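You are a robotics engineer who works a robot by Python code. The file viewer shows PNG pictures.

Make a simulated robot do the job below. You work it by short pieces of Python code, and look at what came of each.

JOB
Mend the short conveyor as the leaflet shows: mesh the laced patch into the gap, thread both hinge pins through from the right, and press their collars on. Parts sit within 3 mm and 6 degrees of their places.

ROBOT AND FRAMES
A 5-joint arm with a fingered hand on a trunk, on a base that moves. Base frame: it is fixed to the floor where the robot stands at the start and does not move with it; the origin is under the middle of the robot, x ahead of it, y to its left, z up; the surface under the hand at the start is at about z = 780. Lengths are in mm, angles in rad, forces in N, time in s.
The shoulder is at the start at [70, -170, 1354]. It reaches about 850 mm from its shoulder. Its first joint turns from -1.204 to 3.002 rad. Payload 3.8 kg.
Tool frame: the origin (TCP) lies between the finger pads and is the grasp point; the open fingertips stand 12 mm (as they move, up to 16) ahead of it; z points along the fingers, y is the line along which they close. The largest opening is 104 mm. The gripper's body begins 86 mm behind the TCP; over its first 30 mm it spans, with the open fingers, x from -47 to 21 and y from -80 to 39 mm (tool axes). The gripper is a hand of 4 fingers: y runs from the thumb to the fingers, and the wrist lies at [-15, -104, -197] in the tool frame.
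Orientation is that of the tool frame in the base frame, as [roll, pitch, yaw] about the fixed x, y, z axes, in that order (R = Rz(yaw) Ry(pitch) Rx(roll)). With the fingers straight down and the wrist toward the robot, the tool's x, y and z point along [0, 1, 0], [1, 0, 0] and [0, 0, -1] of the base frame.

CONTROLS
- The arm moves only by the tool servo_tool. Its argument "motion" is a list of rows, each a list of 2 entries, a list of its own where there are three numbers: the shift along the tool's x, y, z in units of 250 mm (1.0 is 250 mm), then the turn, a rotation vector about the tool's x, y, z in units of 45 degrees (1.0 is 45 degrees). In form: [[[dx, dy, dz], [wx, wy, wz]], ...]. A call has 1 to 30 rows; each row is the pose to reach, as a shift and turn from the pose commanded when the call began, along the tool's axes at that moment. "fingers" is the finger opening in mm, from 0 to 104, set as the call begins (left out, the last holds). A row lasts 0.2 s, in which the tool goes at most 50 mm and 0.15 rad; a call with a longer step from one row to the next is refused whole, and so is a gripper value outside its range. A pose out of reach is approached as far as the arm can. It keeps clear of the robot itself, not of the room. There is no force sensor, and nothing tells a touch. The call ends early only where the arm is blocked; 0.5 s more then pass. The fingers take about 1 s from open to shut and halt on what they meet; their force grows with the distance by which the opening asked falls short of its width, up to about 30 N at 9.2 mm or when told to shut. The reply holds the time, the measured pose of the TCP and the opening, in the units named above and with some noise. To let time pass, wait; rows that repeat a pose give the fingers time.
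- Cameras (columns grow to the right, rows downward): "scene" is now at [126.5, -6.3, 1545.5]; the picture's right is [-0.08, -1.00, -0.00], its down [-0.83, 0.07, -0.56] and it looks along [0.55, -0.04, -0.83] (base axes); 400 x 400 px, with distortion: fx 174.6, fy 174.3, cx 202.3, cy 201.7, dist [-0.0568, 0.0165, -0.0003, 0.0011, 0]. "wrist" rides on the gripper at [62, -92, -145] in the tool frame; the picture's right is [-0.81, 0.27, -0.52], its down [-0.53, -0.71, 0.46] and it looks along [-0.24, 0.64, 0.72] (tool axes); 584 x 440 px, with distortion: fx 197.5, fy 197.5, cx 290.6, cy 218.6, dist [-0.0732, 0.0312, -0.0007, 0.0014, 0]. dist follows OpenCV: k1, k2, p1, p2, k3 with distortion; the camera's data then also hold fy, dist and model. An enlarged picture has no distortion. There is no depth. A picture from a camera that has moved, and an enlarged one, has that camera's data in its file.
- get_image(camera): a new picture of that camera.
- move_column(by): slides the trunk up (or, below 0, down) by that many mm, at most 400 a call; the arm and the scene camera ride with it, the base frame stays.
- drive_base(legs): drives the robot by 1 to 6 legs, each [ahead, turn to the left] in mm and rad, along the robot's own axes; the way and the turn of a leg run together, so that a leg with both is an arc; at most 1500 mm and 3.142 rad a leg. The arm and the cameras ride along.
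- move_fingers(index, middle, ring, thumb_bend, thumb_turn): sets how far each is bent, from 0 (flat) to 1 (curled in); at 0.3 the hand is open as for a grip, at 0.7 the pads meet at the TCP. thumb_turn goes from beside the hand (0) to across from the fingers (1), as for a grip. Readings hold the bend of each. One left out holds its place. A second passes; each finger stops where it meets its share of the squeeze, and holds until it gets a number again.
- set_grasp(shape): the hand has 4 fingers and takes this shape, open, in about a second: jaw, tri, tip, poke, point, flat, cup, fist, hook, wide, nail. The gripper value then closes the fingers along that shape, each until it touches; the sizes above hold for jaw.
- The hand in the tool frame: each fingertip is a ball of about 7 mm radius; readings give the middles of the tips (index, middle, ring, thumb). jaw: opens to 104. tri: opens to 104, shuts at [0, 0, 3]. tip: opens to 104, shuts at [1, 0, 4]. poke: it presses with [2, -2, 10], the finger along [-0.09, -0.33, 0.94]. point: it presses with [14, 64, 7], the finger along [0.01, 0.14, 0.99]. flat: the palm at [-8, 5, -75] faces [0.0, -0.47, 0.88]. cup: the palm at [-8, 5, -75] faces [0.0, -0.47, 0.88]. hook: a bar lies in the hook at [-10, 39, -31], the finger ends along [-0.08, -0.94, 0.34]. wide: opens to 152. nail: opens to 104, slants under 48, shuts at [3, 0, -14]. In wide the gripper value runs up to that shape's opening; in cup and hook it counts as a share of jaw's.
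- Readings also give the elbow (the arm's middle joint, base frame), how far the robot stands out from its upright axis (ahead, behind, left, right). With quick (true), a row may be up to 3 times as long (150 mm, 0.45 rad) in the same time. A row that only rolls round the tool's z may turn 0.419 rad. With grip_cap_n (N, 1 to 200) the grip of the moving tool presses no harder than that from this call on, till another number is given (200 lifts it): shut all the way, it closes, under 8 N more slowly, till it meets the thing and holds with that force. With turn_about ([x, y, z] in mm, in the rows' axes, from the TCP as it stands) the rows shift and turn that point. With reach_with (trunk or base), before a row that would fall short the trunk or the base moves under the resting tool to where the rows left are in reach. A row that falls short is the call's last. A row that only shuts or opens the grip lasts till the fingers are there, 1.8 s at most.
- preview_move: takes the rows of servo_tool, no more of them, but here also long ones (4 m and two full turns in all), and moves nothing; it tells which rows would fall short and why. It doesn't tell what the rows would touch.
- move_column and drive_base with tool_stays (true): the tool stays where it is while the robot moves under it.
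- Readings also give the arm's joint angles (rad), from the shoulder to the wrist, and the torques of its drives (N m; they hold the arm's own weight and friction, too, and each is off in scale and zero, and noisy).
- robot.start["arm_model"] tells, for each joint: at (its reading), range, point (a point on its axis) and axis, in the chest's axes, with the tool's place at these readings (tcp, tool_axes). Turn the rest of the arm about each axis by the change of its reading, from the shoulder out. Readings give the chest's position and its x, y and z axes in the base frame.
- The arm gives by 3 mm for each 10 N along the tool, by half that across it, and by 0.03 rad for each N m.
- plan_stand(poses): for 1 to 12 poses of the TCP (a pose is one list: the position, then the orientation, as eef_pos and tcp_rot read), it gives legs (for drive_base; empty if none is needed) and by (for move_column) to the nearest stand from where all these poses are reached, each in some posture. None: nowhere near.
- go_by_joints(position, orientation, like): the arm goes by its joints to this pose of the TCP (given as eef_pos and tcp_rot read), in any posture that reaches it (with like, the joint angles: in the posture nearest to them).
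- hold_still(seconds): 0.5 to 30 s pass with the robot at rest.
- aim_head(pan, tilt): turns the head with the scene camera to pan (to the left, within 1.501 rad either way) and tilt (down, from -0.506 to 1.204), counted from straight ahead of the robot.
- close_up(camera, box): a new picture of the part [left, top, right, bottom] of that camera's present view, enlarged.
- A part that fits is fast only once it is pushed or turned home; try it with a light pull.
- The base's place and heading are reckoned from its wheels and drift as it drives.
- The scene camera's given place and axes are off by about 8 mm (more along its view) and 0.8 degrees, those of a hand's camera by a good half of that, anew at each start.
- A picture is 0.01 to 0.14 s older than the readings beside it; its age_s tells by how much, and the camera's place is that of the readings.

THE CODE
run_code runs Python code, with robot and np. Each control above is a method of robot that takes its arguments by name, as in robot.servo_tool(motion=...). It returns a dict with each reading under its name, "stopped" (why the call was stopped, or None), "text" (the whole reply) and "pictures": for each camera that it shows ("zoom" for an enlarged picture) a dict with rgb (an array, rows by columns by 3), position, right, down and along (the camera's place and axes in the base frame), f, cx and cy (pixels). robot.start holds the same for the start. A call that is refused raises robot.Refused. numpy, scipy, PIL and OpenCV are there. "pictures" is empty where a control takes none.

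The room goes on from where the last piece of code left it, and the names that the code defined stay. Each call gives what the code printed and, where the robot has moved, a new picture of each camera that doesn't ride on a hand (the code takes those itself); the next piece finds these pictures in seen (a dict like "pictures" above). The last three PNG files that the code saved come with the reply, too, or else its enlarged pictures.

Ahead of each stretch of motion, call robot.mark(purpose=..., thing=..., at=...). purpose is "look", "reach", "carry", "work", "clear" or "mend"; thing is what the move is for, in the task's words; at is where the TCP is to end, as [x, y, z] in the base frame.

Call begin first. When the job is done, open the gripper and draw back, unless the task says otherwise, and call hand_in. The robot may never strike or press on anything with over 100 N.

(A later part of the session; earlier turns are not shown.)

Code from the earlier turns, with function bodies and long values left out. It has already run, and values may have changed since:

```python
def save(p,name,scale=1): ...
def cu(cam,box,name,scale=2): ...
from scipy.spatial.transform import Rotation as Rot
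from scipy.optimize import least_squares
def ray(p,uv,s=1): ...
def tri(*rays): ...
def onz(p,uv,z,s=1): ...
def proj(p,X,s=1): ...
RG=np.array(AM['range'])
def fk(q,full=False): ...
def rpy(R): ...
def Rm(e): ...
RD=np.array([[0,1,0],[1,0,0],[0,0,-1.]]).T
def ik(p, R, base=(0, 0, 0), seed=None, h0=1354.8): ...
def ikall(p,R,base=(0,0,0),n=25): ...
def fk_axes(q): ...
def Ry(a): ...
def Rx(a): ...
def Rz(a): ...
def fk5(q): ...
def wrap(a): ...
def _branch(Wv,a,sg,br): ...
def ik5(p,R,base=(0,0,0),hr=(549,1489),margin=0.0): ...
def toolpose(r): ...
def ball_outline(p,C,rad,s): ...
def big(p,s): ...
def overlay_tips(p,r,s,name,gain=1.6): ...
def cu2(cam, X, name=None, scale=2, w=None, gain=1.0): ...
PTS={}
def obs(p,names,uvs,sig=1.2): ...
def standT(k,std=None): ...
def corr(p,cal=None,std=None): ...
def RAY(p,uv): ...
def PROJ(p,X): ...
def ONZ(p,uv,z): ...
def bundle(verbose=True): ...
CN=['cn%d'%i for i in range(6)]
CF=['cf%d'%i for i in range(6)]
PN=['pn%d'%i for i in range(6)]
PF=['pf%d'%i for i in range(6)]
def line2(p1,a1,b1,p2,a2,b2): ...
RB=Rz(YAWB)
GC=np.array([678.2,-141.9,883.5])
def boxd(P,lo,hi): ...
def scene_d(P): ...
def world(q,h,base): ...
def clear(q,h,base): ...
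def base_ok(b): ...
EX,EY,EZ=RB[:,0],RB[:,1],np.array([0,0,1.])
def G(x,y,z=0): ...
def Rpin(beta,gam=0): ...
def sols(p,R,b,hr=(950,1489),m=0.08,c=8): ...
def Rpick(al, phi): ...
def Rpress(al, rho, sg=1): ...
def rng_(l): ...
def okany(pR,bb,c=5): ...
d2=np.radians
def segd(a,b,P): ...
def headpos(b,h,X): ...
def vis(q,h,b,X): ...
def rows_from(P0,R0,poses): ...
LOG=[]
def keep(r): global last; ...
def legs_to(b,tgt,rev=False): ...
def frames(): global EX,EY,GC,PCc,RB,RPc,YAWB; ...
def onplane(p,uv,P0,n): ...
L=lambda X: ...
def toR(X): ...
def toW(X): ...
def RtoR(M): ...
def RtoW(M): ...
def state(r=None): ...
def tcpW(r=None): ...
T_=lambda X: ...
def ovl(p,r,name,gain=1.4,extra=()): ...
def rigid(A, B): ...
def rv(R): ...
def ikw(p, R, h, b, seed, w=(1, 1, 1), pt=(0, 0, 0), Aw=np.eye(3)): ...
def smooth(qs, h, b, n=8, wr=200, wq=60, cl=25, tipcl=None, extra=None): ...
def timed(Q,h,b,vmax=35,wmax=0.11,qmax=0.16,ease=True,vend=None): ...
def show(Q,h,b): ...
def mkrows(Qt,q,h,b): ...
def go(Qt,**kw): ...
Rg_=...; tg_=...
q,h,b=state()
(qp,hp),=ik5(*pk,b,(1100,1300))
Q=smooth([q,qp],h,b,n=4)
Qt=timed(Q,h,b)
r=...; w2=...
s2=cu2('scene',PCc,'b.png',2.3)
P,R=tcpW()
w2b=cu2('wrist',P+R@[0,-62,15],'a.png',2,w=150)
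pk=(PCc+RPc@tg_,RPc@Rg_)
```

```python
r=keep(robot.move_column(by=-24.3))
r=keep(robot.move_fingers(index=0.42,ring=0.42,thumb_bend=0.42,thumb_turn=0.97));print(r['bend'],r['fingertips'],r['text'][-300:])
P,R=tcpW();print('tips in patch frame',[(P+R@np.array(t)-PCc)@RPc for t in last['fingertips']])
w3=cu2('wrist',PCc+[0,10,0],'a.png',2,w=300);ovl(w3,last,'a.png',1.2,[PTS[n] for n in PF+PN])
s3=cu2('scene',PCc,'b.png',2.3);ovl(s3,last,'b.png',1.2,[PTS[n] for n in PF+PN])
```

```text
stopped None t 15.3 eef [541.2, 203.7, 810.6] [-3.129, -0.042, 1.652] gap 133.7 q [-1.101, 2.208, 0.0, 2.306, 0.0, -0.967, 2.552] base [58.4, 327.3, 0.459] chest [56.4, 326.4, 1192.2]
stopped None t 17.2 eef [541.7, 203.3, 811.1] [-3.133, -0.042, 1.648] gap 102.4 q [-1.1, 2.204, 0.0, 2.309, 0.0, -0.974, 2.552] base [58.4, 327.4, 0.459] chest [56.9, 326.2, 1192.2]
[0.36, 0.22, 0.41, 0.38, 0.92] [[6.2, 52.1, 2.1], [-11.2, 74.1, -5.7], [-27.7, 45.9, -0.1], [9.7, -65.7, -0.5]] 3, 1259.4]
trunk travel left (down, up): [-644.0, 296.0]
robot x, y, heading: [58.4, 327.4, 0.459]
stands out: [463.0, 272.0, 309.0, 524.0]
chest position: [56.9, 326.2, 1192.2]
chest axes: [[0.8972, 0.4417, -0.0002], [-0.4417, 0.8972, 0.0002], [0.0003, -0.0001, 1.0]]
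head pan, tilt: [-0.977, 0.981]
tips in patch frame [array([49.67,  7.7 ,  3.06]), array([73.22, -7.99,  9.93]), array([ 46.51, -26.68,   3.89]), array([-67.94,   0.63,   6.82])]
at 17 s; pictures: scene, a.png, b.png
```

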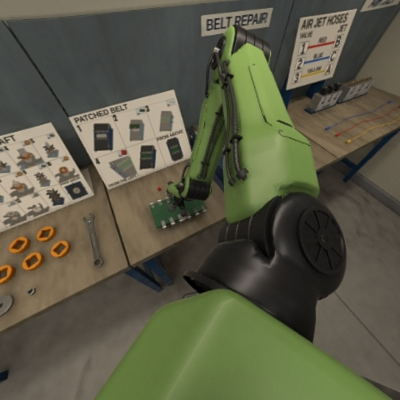

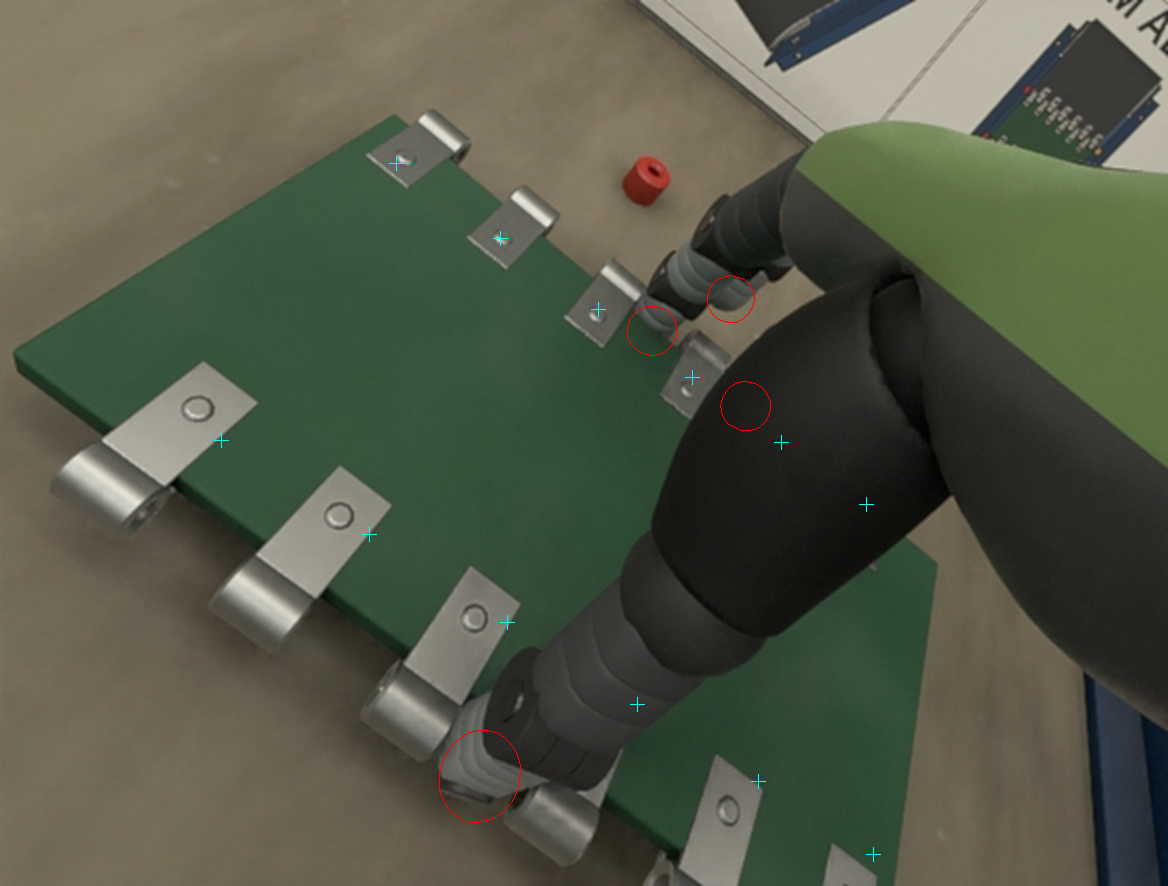

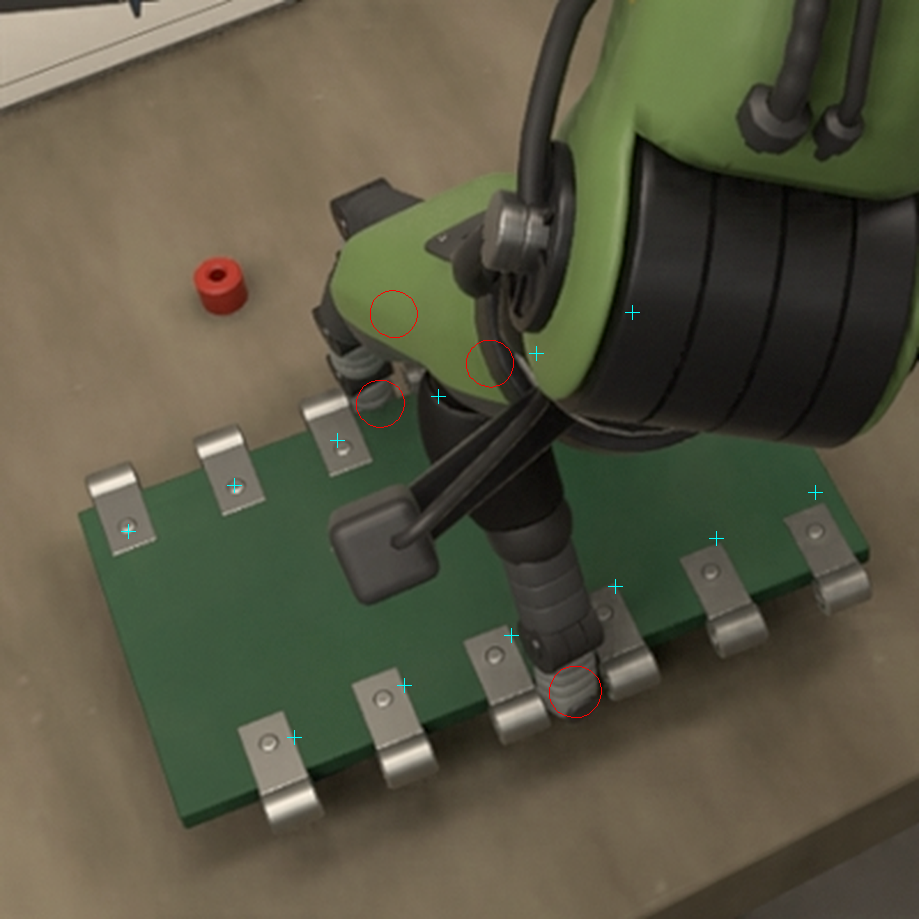

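```python
PM={}
for i in range(6):
    PM['pf%d'%i]=np.array([42.21,8.06+32.21*(2.5-i),5]);PM['pn%d'%i]=np.array([-42.21,-8.06+32.21*(2.5-i),5])
CM={}
for i in range(6):
    CM['cf%d'%i]=np.array([78.38,-7.9+32.21*(2.5-i),5]);CM['cn%d'%i]=np.array([-78.38,7.9+32.21*(2.5-i),5])
def fitpose(views,M,p0,R0,flat=False):
    cs=[(corr(p),p['s'],d) for p,d in views]
    def un(x): return p0+x[:3],Rot.from_rotvec(x[3:]/100).as_matrix()@R0
    def f(x):
        p,R=un(x);r=[proj(c,p+R@M[n],s)-uv for c,s,d in cs for n,uv in d.items()]
        if flat: r.append(x[2:5]*30)
        return np.concatenate(r)
    s=least_squares(f,np.zeros(6));print('  fit rms %.2f px'%np.sqrt((s.fun**2).mean()),'sd',np.sqrt(np.diag(np.linalg.pinv(s.jac.T@s.jac))));return un(s.x)
vw=(w3,dict(pf0=(406,158),pf1=(502,239),pf2=(597,315),pn0=(197,408),pn1=(339,515),pn2=(474,618),pn4=(728,810)))
vs=(s3,dict(pf0=(128,526),pf1=(236,486),pf2=(342,448),pn0=(269,743),pn1=(383,699),pn2=(495,656),pn4=(710,572),pn5=(815,531)))
for v in ([vw],[vs],[vw,vs]):
    pp,Rp_=fitpose(v,PM,PCc,RPc);print(pp-PCc,np.degrees(rv(Rp_@RPc.T)))
P,R=tcpW();print('tips in patch frame',[(P+R@np.array(t)-pp)@Rp_ for t in last['fingertips']])
w3b=cu2('wrist',P+R@[9,-62,0],'a.png',2,w=97,gain=1.3)
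w3c=cu2('wrist',P+R@[6,52,0],'b.png',2,w=70,gain=1.5)
```

```text
fit rms 0.45 px sd [0.14 0.08 0.24 0.52 0.45 0.18]
[-4.37  3.51  1.28] [ 0.07  1.34 -4.86]
  fit rms 0.35 px sd [0.61 0.17 0.94 0.57 0.55 0.26]
[-5.11  3.51  0.76] [-0.09  0.64 -4.74]
  fit rms 1.60 px sd [0.13 0.07 0.21 0.37 0.33 0.14]
[-4.46  3.46  0.68] [ 0.06  1.02 -4.83]
tips in patch frame [array([53.61,  8.92,  3.34]), array([78.27, -4.73, 10.65]), array([ 53.35, -25.61,   4.16]), array([-63.03,  -8.04,   5.01])]
at 17 s; pictures: a.png, b.png
```

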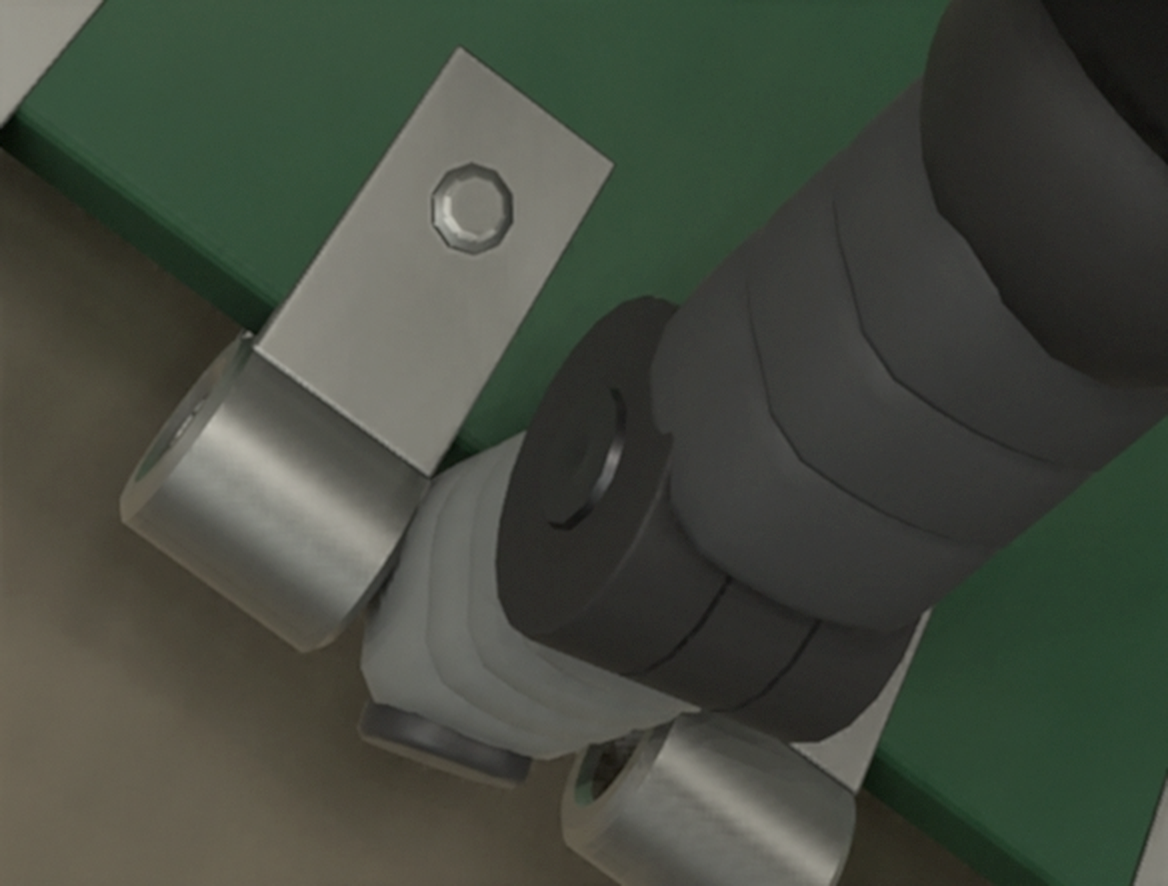

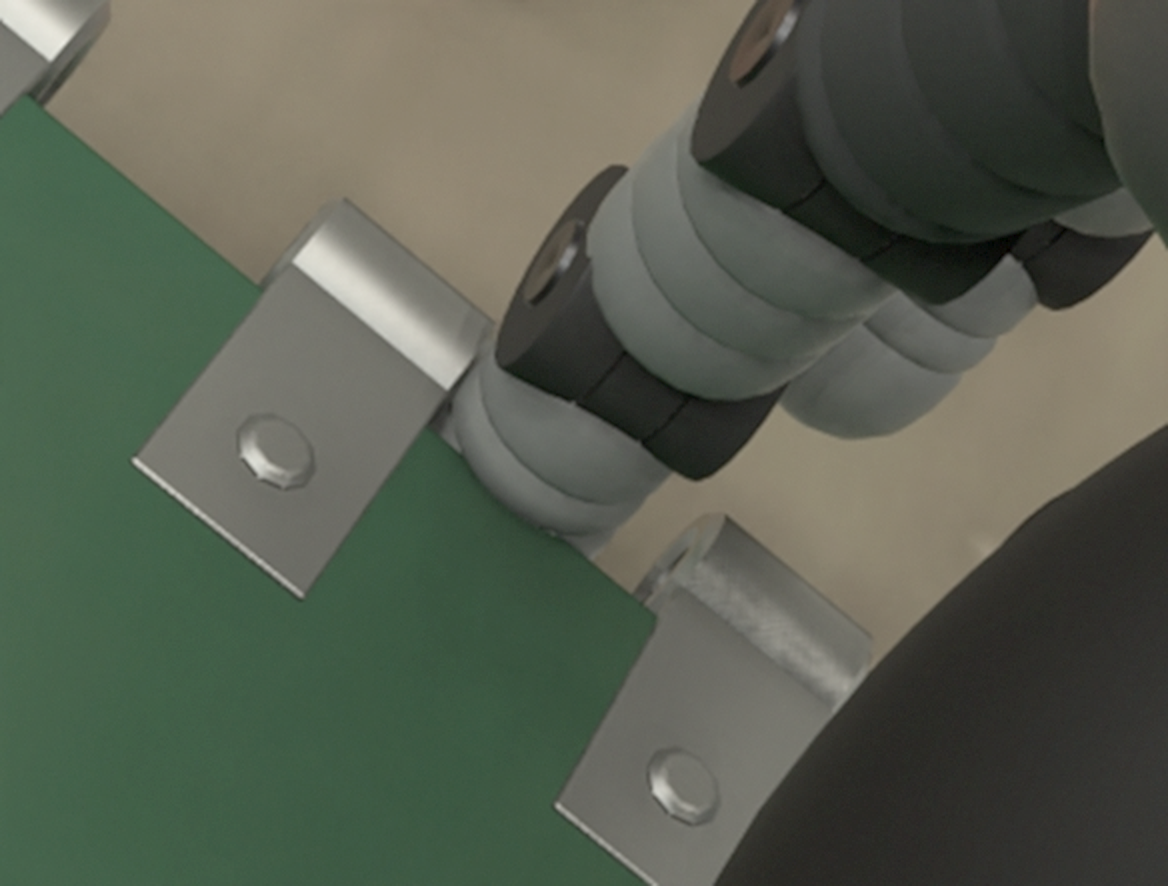

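```python
P,R=tcpW();inh=(R.T@(pp-P),R.T@Rp_);print('in hand',inh[0],np.degrees(rv(inh[1]@RD)))
robot.mark(purpose='carry',thing='laced patch',at=list(map(float,toR(GC+[0,0,14]))))
r=keep(robot.move_column(by=20));print(r['bend'],r['fingertips'])
def patch_pred():
    P,R=tcpW();return P+R@inh[0],R@inh[1]
pp,Rp_=patch_pred()
w4=cu2('wrist',pp+[0,10,0],'a.png',2,w=300);ovl(w4,last,'a.png',1.2,[pp+Rp_@v for v in PM.values()])
s4=cu2('scene',pp,'b.png',2.3);ovl(s4,last,'b.png',1.2,[pp+Rp_@v for v in PM.values()])
```

```text
in hand [ 6.54 -2.28  4.96] [ 0.32 -2.28  9.93]
stopped None t 18.2 eef [541.1, 202.1, 829.1] [-3.132, -0.043, 1.649] gap 102.3 q [-1.091, 2.187, 0.0, 2.316, 0.0, -0.976, 2.531] base [58.4, 327.3, 0.459] chest [57.3, 324.5, 1212.2]
[0.37, 0.22, 0.41, 0.38, 0.93] [[6.2, 52.1, 2.1], [-11.2, 74.1, -5.7], [-27.7, 45.9, -0.1], [9.7, -65.7, -0.5]]
at 18 s; pictures: scene, a.png, b.png
```

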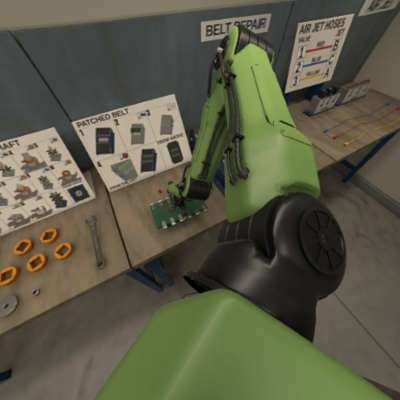

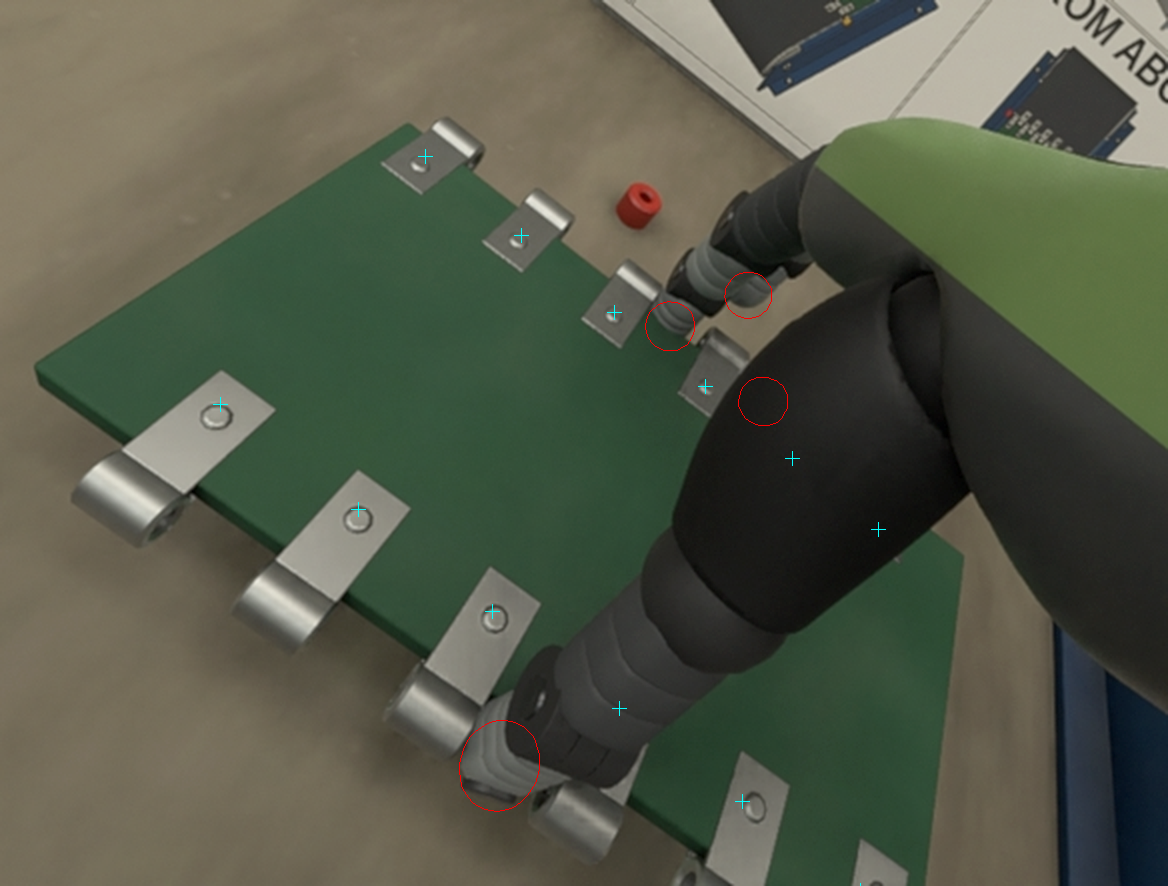

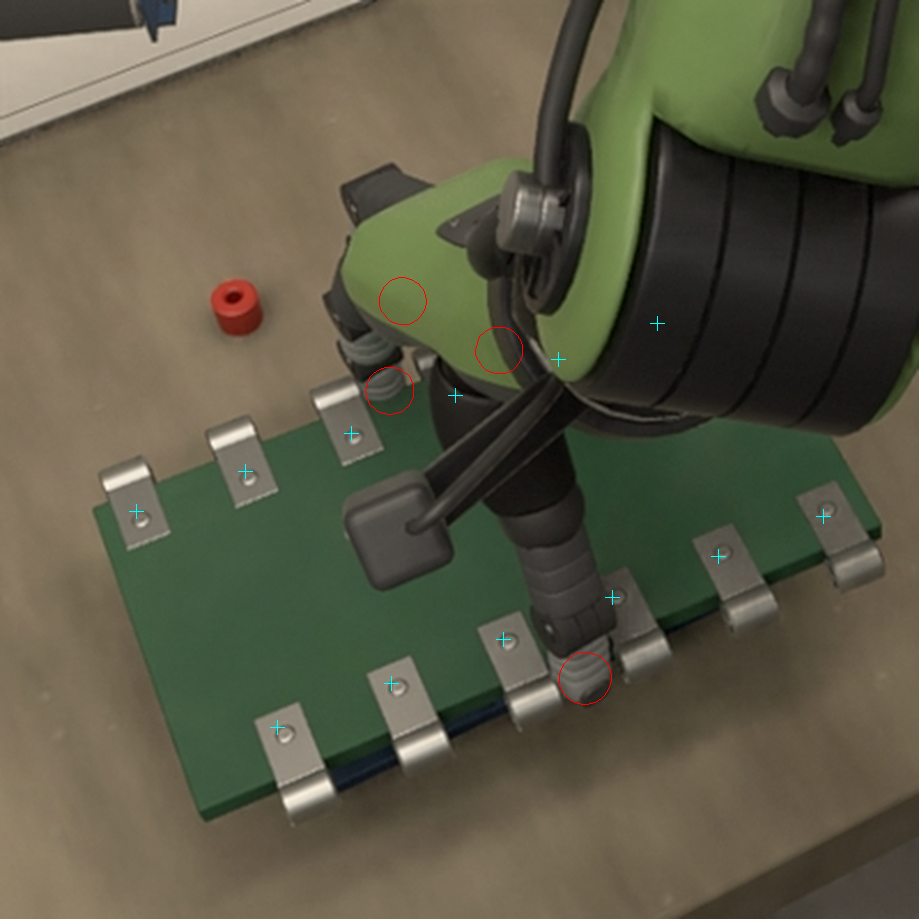

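```python
vw=(w4,dict(pf0=(420,164),pf1=(518,241),pf2=(613,315),pn0=(216,416),pn1=(358,519),pn2=(495,618),pn4=(755,807)))
vs=(s4,dict(pf0=(141,519),pf1=(249,478),pf2=(354,437),pn0=(285,733),pn1=(398,687),pn2=(509,641),pn4=(723,552),pn5=(827,509)))
P,R=tcpW()
for v in ([vw],[vs],[vw,vs]):
    p_,R_=fitpose(v,PM,pp,Rp_);print(p_-pp,np.degrees(rv(R_@Rp_.T)),'world tilt',np.degrees(rv(R_@RB.T)))
inh=(R.T@(p_-P),R.T@R_);print('in hand',inh[0],np.degrees(rv(inh[1]@RD)))
def tool_for(p,Rw): Rt=Rw@inh[1].T;return p-Rt@inh[0],Rt
q,h,b=state();print(ik5(*tool_for(GC+[0,0,9],RB),b,(950,1489)))
```

```text
fit rms 0.25 px sd [0.14 0.08 0.24 0.54 0.44 0.18]
[-1.31 -0.62  1.32] [-1.63  0.51  0.55] world tilt [-1.54  1.53 -4.02]
  fit rms 0.25 px sd [0.62 0.17 0.95 0.58 0.54 0.25]
[-1.32 -0.7   0.83] [-1.44  0.28  0.65] world tilt [-1.34  1.31 -3.92]
  fit rms 0.49 px sd [0.13 0.07 0.21 0.38 0.33 0.14]
[-1.34 -0.66  1.12] [-1.51  0.44  0.58] world tilt [-1.42  1.46 -3.99]
in hand [ 6.02 -3.67  3.83] [ 0.73 -3.81  9.38]
[(array([-0.92,  1.6 ,  1.  ,  0.43,  1.89]), 1281.742553571573)]
at 18 s; pictures: none, as the robot has not moved
```

```python
(qg,hg),=ik5(*tool_for(GC+[0,0,9],RB),b,(950,1489));hc=hg+25
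COR=np.array([[x,y,-5] for x in(-65,65) for y in(-100,100)])
def ex(p,R):
    C=p+(inh[0]+COR@inh[1].T)@R.T;tilt=(R@inh[1])[:2,2]
    return np.r_[1.0*np.minimum(C[:,2]-935,0),tilt*60]
Q=smooth([q,qg],hc,b,n=9,extra=ex);Qt=timed(Q,hc,b,vmax=28)
for x in Qt:
    p,R=world(x,hc,b)[:2];C=p+(inh[0]+COR@inh[1].T)@R.T;print((p+R@inh[0]).round(),np.degrees(rv(R@inh[1]@RB.T)).round(1),'low',C[:,2].min().round(),x,np.round(clear(x,hc,b)))
```

```text
[562. 202. 927.] [-0.9  0.2 -3.4] low 921.0 [-1.05  2.14  2.29 -0.94  2.47] [183. 251. 219.]
[587. 193. 934.] [-0.1 -1.7 -2.3] low 927.0 [-0.99  2.05  2.23 -0.86  2.37] [190. 246. 241.]
[611. 182. 937.] [ 0.4 -3.  -1.1] low 928.0 [-0.94  1.99  2.15 -0.76  2.29] [193. 237. 265.]
[635. 168. 937.] [ 0.8 -3.7  0.1] low 927.0 [-0.91  1.95  2.06 -0.65  2.23] [184. 226. 290.]
[657. 151. 938.] [ 1.1 -4.1  1.3] low 926.0 [-0.89  1.92  1.96 -0.54  2.18] [171. 216. 311.]
[676. 131. 938.] [ 1.3 -4.1  2.4] low 926.0 [-0.88  1.89  1.86 -0.42  2.14] [155. 206. 315.]
[692. 109. 938.] [ 1.5 -3.7  3.5] low 926.0 [-0.87  1.87  1.76 -0.29  2.11] [138. 197. 316.]
[705.  85. 938.] [ 1.6 -3.2  4.4] low 926.0 [-0.87  1.86  1.65 -0.17  2.08] [121. 190. 316.]
[714.  59. 938.] [ 1.6 -2.6  5. ] low 927.0 [-0.88  1.84  1.55 -0.06  2.06] [105. 186. 316.]
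[719.  32. 938.] [ 1.5 -1.9  5.4] low 928.0 [-0.89  1.82  1.45  0.04  2.04] [ 92. 185. 316.]
[721.   5. 938.] [ 1.4 -1.3  5.4] low 929.0 [-0.89  1.8   1.36  0.14  2.02] [ 84. 186. 317.]
[720. -23. 938.] [ 1.3 -0.8  5.2] low 930.0 [-0.9   1.77  1.28  0.22  2.  ] [ 82. 187. 317.]
[716. -50. 938.] [ 1.2 -0.3  4.7] low 930.0 [-0.91  1.75  1.2   0.29  1.98] [ 81. 188. 316.]
[710. -77. 937.] [1.2 0.  3.9] low 930.0 [-0.92  1.72  1.13  0.36  1.96] [ 80. 188. 316.]
[ 701. -102.  934.] [1.  0.2 2.8] low 928.0 [-0.92  1.68  1.07  0.41  1.94] [ 78. 185. 315.]
[ 690. -126.  927.] [0.4 0.  1.2] low 922.0 [-0.92  1.64  1.02  0.43  1.91] [ 71. 179. 314.]
[ 682. -138.  922.] [ 0.1 -0.   0.4] low 917.0 [-0.92  1.62  1.01  0.43  1.9 ] [ 66. 173. 313.]
[ 677. -142.  919.] [-0. -0.  0.] low 914.0 [-0.92  1.6   1.    0.43  1.89] [ 63. 170. 313.]
at 18 s; pictures: none, as the robot has not moved
```

```python
r=keep(robot.move_column(by=float(hc-state()[1])))
r=go(Qt)
if r:
    print(r['bend'],r['fingertips'])
    pp,Rp_=patch_pred()
    marks=[pp+Rp_@v for v in PM.values()]+[PTS[n] for n in CN+CF]
    w5=cu2('wrist',pp+[0,15,-15],'a.png',2,w=330);ovl(w5,last,'a.png',1.3,marks)
    s5=cu2('scene',pp+[0,0,-15],'b.png',2.3);ovl(s5,last,'b.png',1.3,marks)
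```

```text
stopped None t 19.8 eef [541.6, 203.8, 923.6] [-3.13, -0.043, 1.651] gap 102.3 q [-1.1, 2.203, 0.0, 2.311, 0.0, -0.974, 2.548] base [58.4, 327.3, 0.459] chest [57.6, 324.6, 1305.9]
stopped None t 24.0 eef [675.6, -144.1, 923.0] [3.124, -0.065, 1.722] gap 102.2 q [-0.922, 1.604, 0.0, 1.002, 0.0, 0.431, 1.887] base [58.4, 327.3, 0.459] chest [56.7, 323.9, 1307.6]
joint error [-0.9 -0.1 -0.5  1.  -0.8] mrad; model tcp [ 680.84 -148.64  922.73] read [ 682.41 -148.85  923.  ] aim [ 682.16 -147.74  921.26]
[0.37, 0.22, 0.41, 0.38, 0.93] [[6.2, 52.1, 2.1], [-11.2, 74.1, -5.7], [-27.7, 45.9, -0.1], [9.2, -65.1, -0.5]]
at 24 s; pictures: scene, a.png, b.png
```

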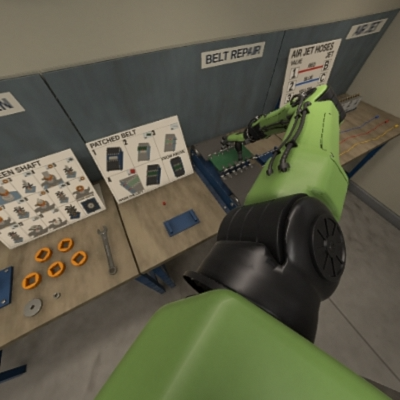

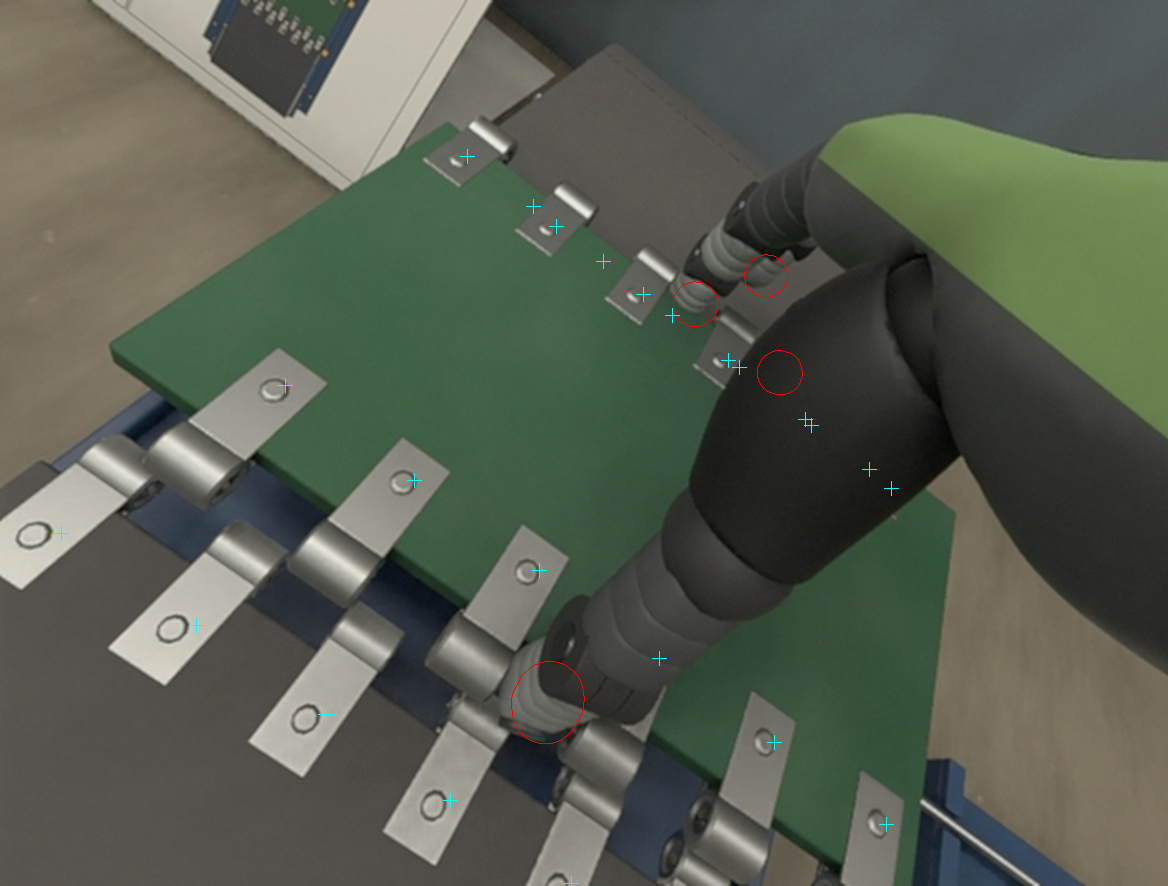

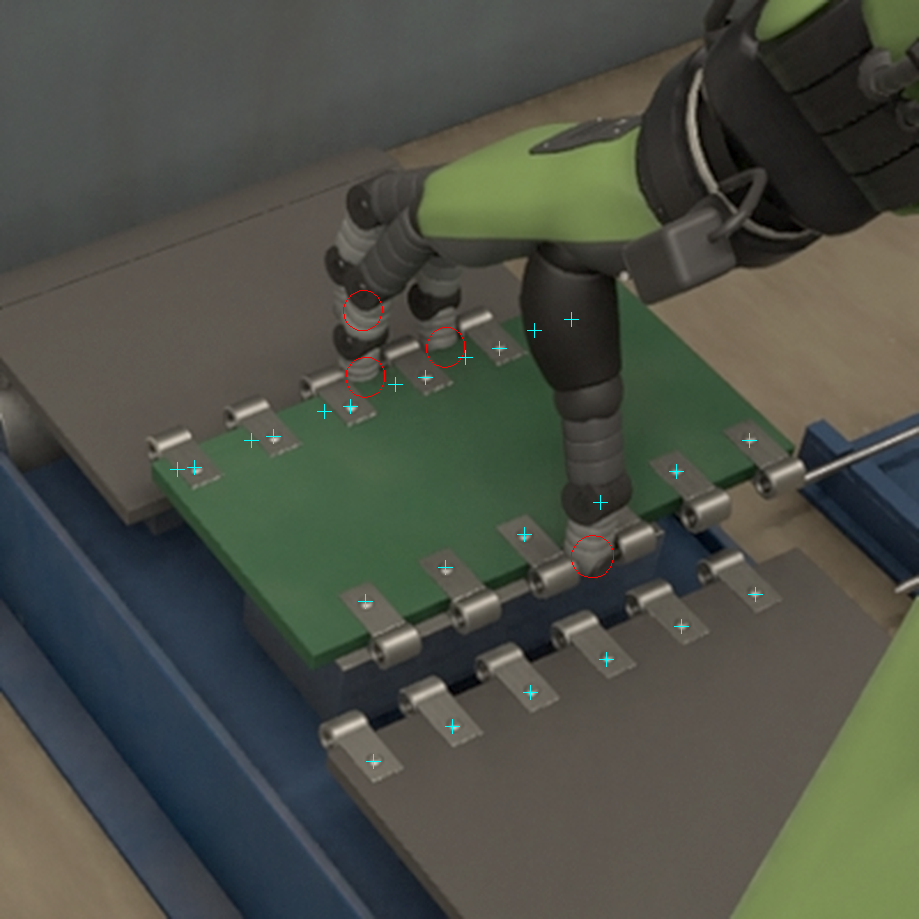

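```python
def tweak(c,d):
    A=np.array([c['right'],c['down'],c['along']]).T;A=Rot.from_rotvec(d[3:]/1000).as_matrix()@A
    o=dict(c);o.update(position=c['position']+d[:3],right=A[:,0],down=A[:,1],along=A[:,2]);return o
def relfit(views,p0,R0,flat=False,pri=(2,2,2,3,3,3)):
    cs=[(corr(p),p['s'],d) for p,d in views]
    def un(x): return p0+x[:3],Rot.from_rotvec(x[3:6]/100).as_matrix()@R0
    def f(x):
        p,R=un(x);r=[]
        for k,(c,s,d) in enumerate(cs):
            dd=x[6+6*k:12+6*k];c2=tweak(c,dd);r.append(dd/np.array(pri))
            r+=[proj(c2,(p+R@PM[n]) if n in PM else GC+RB@CM[n],s)-uv for n,uv in d.items()]
        if flat: r.append(x[2:5]*10)
        return np.concatenate(r)
    s=least_squares(f,np.zeros(6+6*len(cs)));sd=np.sqrt(np.diag(np.linalg.pinv(s.jac.T@s.jac)))
    p,R=un(s.x);print('rms %.2f'%np.sqrt((s.fun**2).mean()),'patch in gap frame',(p-GC)@RB,'deg',np.degrees(rv(RB.T@R)),'sd',sd[:3],sd[3:6]*.573,'cam shifts',s.x[6:].round(1));return p,R
vw=(w5,dict(pf0=(458,160),pf1=(547,229),pf2=(634,297),pn0=(274,390),pn1=(403,483),pn2=(528,572),pn4=(765,743),pn5=(877,824),cn0=(34,534),cn1=(172,629),cn2=(306,719),cn3=(433,806)))
vs=(s5,dict(pf0=(195,470),pf1=(274,439),pf2=(351,409),pf3=(426,378),pf4=(499,349),pn0=(366,603),pn1=(446,569),pn2=(525,535),pn4=(676,471),pn5=(749,439),cn0=(374,762),cn1=(453,727),cn2=(531,693),cn3=(607,659),cn4=(682,626),cn5=(755,594)))
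for v in ([vw],[vs],[vw,vs]): p_,R_=relfit(v,pp,Rp_)
for i in range(2):
    p=robot.get_image(camera='wrist')['pictures']['wrist'];P,R=toolpose(last);print((p['position']-P)@R,p['along']@R,p['age_s'])
print((w5['position']-P)@R,w5['along']@R)
```

```text
rms 0.49 patch in gap frame [ 2.18 -2.18 31.81] deg [-0.38  0.27  0.14] sd [0.2  0.21 0.58] [0.31 0.33 0.14] cam shifts [ 2.4 -2.6 -1.4 -1.2 -0.9 -2.5]
rms 0.32 patch in gap frame [ 1.91 -1.99 32.9 ] deg [-0.44  0.15  0.12] sd [1.28 1.25 1.63] [0.23 0.25 0.19] cam shifts [ 0.2  0.1  0.1  0.8 -0.4 -0.8]
rms 0.43 patch in gap frame [ 2.13 -2.21 32.42] deg [-0.44  0.19  0.13] sd [0.16 0.17 0.31] [0.17 0.19 0.11] cam shifts [ 2.3 -2.5 -0.9 -1.9 -1.8 -2.7  0.7 -0.1 -0.2  0.6  0.2 -0.6]
[  63.5   -91.7  -144.11] [-0.24  0.65  0.72] 0.029
[  63.5   -91.7  -144.11] [-0.24  0.65  0.72] 0.029
[  63.5   -91.7  -144.11] [-0.24  0.65  0.72]
at 24 s; pictures: none, as the robot has not moved
```

```python
def exact(p,R,b,seed):
    so=ik5(p,R,b,(900,1489));so.sort(key=lambda s:np.abs(s[0]-seed).sum());return so[0]
def target_from(pm,Rmeas,pd,Rd):
    q,h,b=state();P,R=world(q,h,b)[:2];D=Rd@Rmeas.T;return pd+D@(P-pm),D@R
q,h,b=state();qt,ht=exact(*target_from(p_,R_,G(0,0,10.5),RB),b,q);print(qt-q,ht-h)
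r=go(np.array([(q+qt)/2,qt]))
r=keep(robot.move_column(by=float(ht-h)))
pp,Rp_=G(0,0,10.5),RB
marks=[pp+Rp_@v for v in PM.values()]+[PTS[n] for n in CN+CF]
w6=cu2('wrist',pp+[0,15,-5],'a.png',2,w=330);ovl(w6,last,'a.png',1.3)
s6=cu2('scene',pp+[0,0,-5],'b.png',2.3,gain=1.3)
```

```text
[ 0.01 -0.01  0.01 -0.01 -0.01] -18.836939802367397
stopped None t 24.7 eef [673.1, -143.0, 919.6] [3.119, -0.069, 1.721] gap 102.2 q [-0.913, 1.592, 0.0, 1.012, 0.0, 0.422, 1.874] base [58.4, 327.3, 0.459] chest [56.5, 323.7, 1307.6]
joint error [ 1.7 -0.8 -0.2 -1.7 -6.7] mrad; model tcp [ 678.99 -147.12  919.82] read [ 679.92 -147.71  919.6 ] aim [ 678.75 -146.41  919.62]
stopped None t 25.7 eef [671.7, -142.8, 901.5] [3.113, -0.064, 1.721] gap 101.8 q [-0.909, 1.588, 0.0, 1.012, 0.0, 0.417, 1.869] base [58.4, 327.3, 0.459] chest [56.6, 323.8, 1288.8]
at 26 s; pictures: scene, a.png, b.png
```

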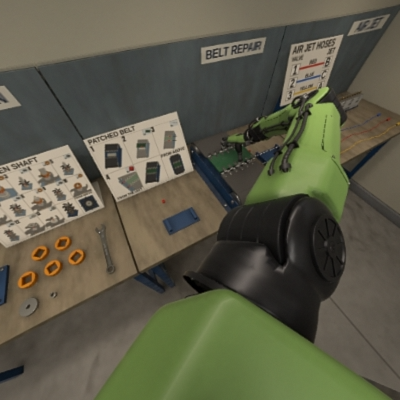

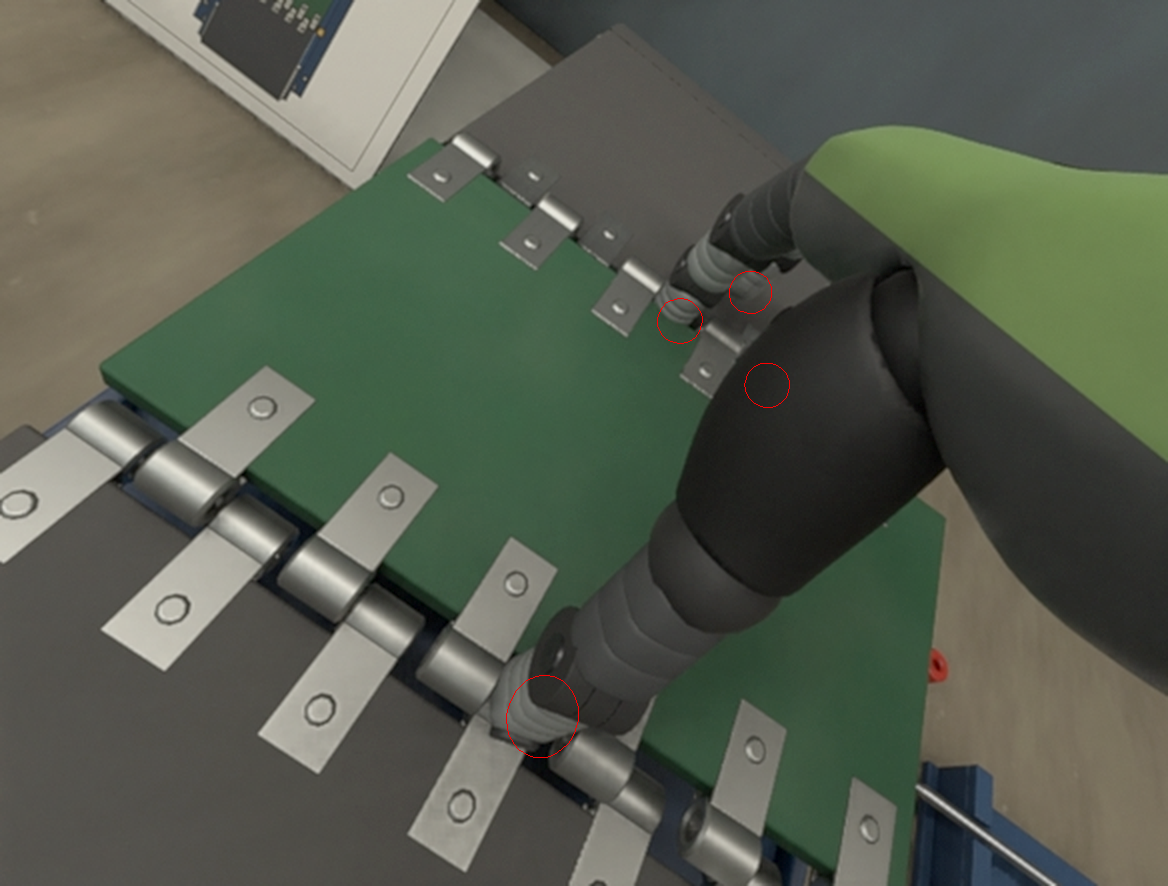

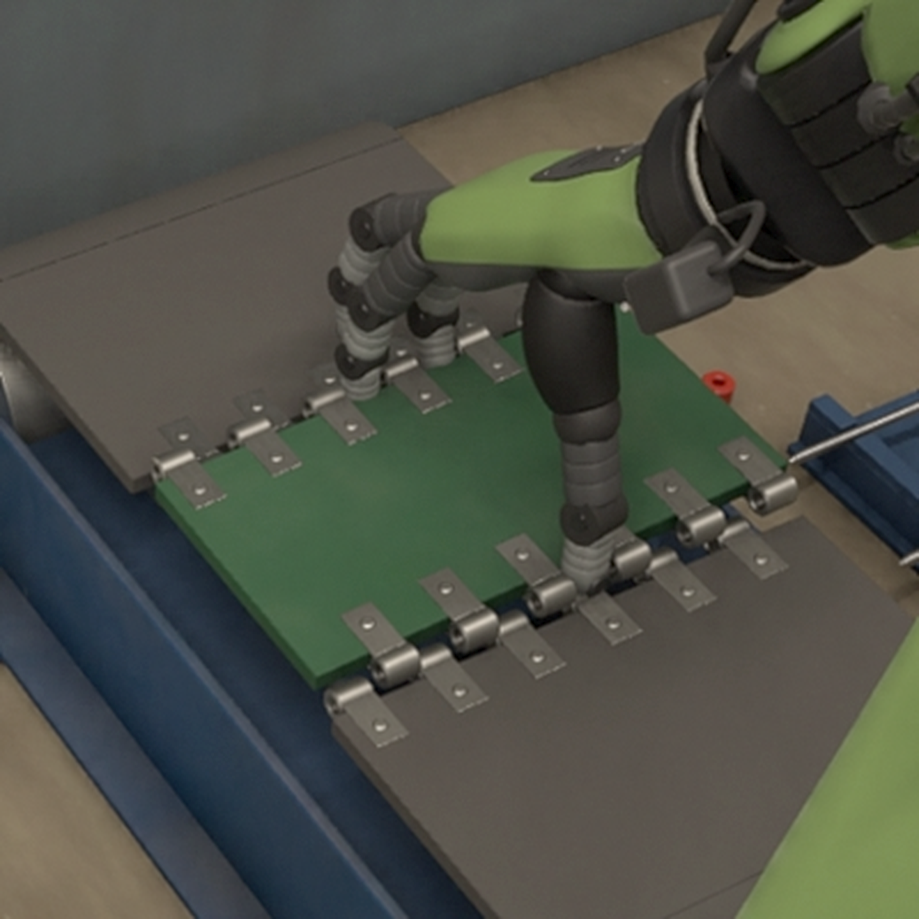

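```python
vw=(w6,dict(pf0=(442,178),pf1=(531,243),pf2=(619,308),pf3=(705,371),pn0=(262,408),pn1=(391,497),pn2=(516,584),pn4=(755,749),pn5=(869,829),cn0=(18,504),cn1=(172,609),cn2=(320,709),cn3=(461,806),cf0=(534,176),cf1=(609,235)))
vs=(s6,dict(pf0=(200,491),pf1=(277,459),pf2=(352,428),pf3=(426,396),pf4=(499,366),pn0=(368,625),pn1=(446,590),pn2=(523,556),pn4=(671,489),pn5=(743,457),cn0=(380,727),cn1=(460,692),cn2=(538,658),cn3=(614,625),cn4=(688,592),cn5=(761,561),cf0=(183,437),cf1=(257,408),cf2=(330,380)))
for v in ([vw],[vs],[vw,vs]): p_,R_=relfit(v,pp,Rp_)
print(last['bend'],last['fingertips'],last['joint torques'],LOG[-2]['joint torques'],LOG[-3]['joint torques'])
```

```text
rms 0.55 patch in gap frame [ 0.09 -1.41 10.74] deg [-1.62 -1.01  0.42] sd [0.16 0.14 0.36] [0.29 0.27 0.12] cam shifts [ 2.1 -3.2 -1.4 -1.  -2.3 -4.4]
rms 0.40 patch in gap frame [ 0.79 -2.14  9.53] deg [-1.54 -1.27  0.28] sd [1.21 1.11 1.43] [0.24 0.25 0.17] cam shifts [ 1.6  0.5 -0.5  0.5  0.7 -1.2]
rms 0.50 patch in gap frame [ 0.1  -1.46 10.48] deg [-1.54 -1.15  0.36] sd [0.13 0.12 0.22] [0.17 0.17 0.09] cam shifts [ 2.  -3.5 -1.6  0.7 -3.1 -4.8  1.5  0.7 -0.2  0.1  1.  -0.8]
[0.36, 0.22, 0.4, 0.38, 0.93] [[6.2, 52.1, 2.1], [-11.2, 74.1, -5.7], [-28.1, 47.6, -0.6], [7.6, -63.7, -1.2]] [5.72, 11.66, 1.02, -2.67, 0.03, -0.49, -0.03] [5.7, 11.7, 1.11, -3.16, 0.0, -0.2, 0.04] [5.07, 12.45, 1.24, -2.67, 0.02, -0.26, 0.06]
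at 26 s; pictures: none, as the robot has not moved
```

```python
q,h,b=state();P,R=world(q,h,b)[:2]
qt,e,dr=ikw(P+1.8*EY,R,h,b,q,w=(0.3,1,1));print(e,dr)
r=go(np.array([(q+qt)/2,qt,qt,qt]),grip_cap_n=6)
print(last['bend'],last['fingertips'])
w7=cu2('wrist',pp+[0,15,-5],'a.png',2,w=330,gain=1.3)
s7=cu2('scene',pp+[0,0,-5],'b.png',2.3,gain=1.3)
```

```text
0.0005383540798239274 [0.32 0.02 0.02]
stopped None t 26.6 eef [673.7, -141.1, 901.1] [3.119, -0.074, 1.722] gap 102.5 q [-0.915, 1.597, 0.0, 1.011, 0.0, 0.428, 1.881] base [58.4, 327.3, 0.459] chest [57.0, 324.1, 1287.9]
joint error [-7.8  9.5 -3.5  9.1  9.5] mrad; model tcp [ 680.21 -145.33  901.34] read [ 680.56 -145.82  901.1 ] aim [ 679.36 -146.51  900.83]
[0.36, 0.22, 0.38, 0.36, 0.94] [[6.0, 52.9, 2.4], [-11.2, 74.1, -5.7], [-28.7, 49.1, 0.1], [7.1, -65.4, -0.2]]
at 27 s; pictures: scene, a.png, b.png
```

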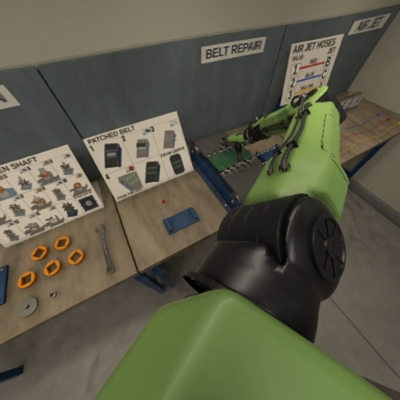

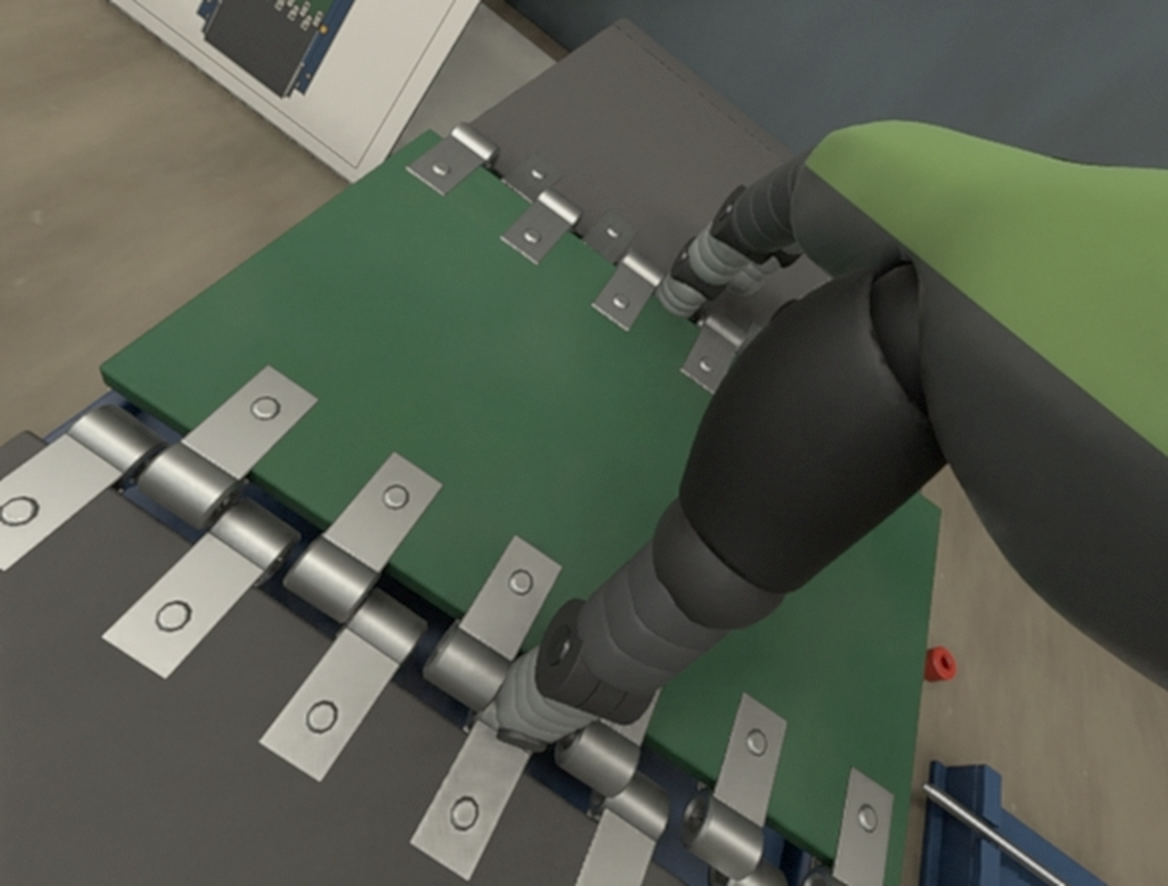

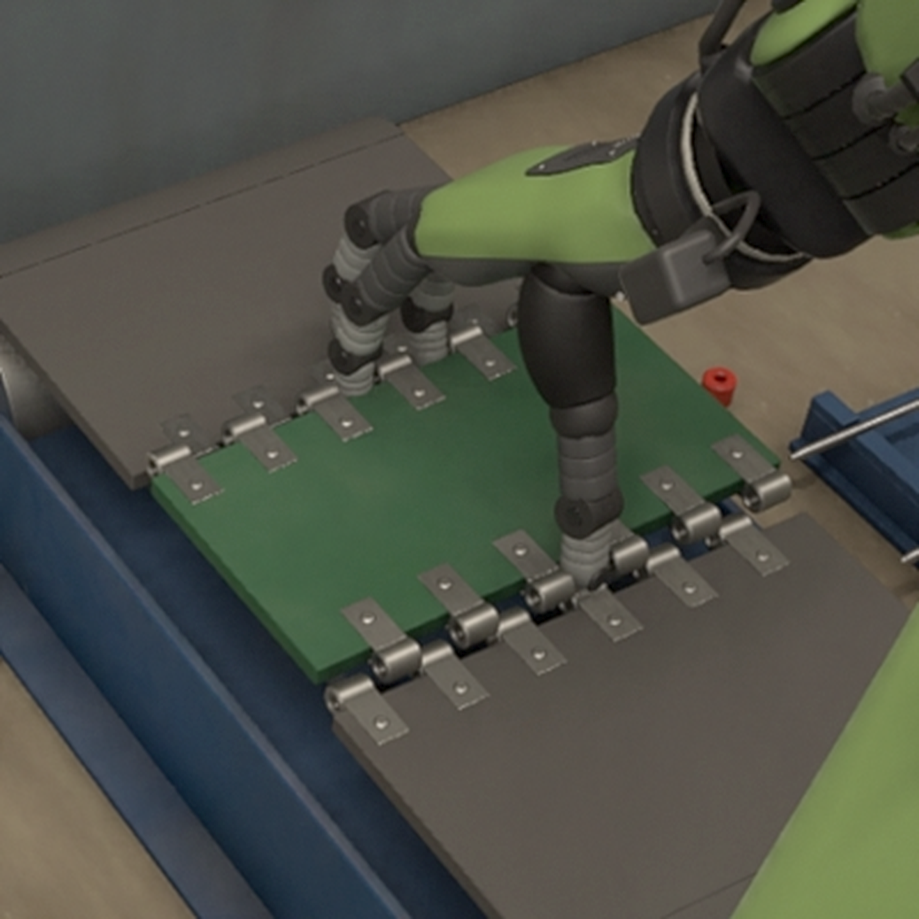

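```python
vw=(w7,dict(pf0=(441,170),pf1=(532,237),pf2=(620,302),pf3=(706,365),pn0=(265,408),pn1=(396,496),pn2=(521,582),pn4=(757,742),pn5=(868,817),cn0=(19,510),cn1=(174,616),cn2=(322,717),cn3=(464,814),cf0=(538,174),cf1=(613,232)))
vs=(s7,dict(pf0=(196,487),pf1=(273,455),pf2=(347,424),pf3=(419,394),pf4=(490,364),pn0=(367,620),pn1=(444,586),pn2=(520,552),pn4=(666,486),pn5=(737,455),cn0=(381,723),cn1=(461,689),cn2=(540,655),cn3=(615,622),cn4=(690,589),cn5=(763,557),cf0=(184,433),cf1=(258,404),cf2=(331,377)))
for v in ([vw],[vs],[vw,vs]): p_,R_=relfit(v,pp,Rp_)
```

```text
rms 0.42 patch in gap frame [ 2.04 -0.3   9.48] deg [-0.19 -1.03  1.43] sd [0.16 0.14 0.35] [0.29 0.28 0.12] cam shifts [ 1.6 -1.9 -1.5 -1.2 -1.9 -2. ]
rms 0.36 patch in gap frame [ 2.31 -0.56  8.84] deg [-0.26 -1.35  1.33] sd [1.22 1.12 1.44] [0.23 0.25 0.17] cam shifts [ 0.9  0.8 -0.3  0.2  0.5 -0.8]
rms 0.42 patch in gap frame [ 2.08 -0.31  9.22] deg [-0.23 -1.24  1.37] sd [0.13 0.12 0.22] [0.17 0.17 0.09] cam shifts [ 1.5 -2.  -1.7 -0.2 -2.7 -2.2  0.9  0.9 -0.1  0.   0.7 -0.6]
at 27 s; pictures: none, as the robot has not moved
```

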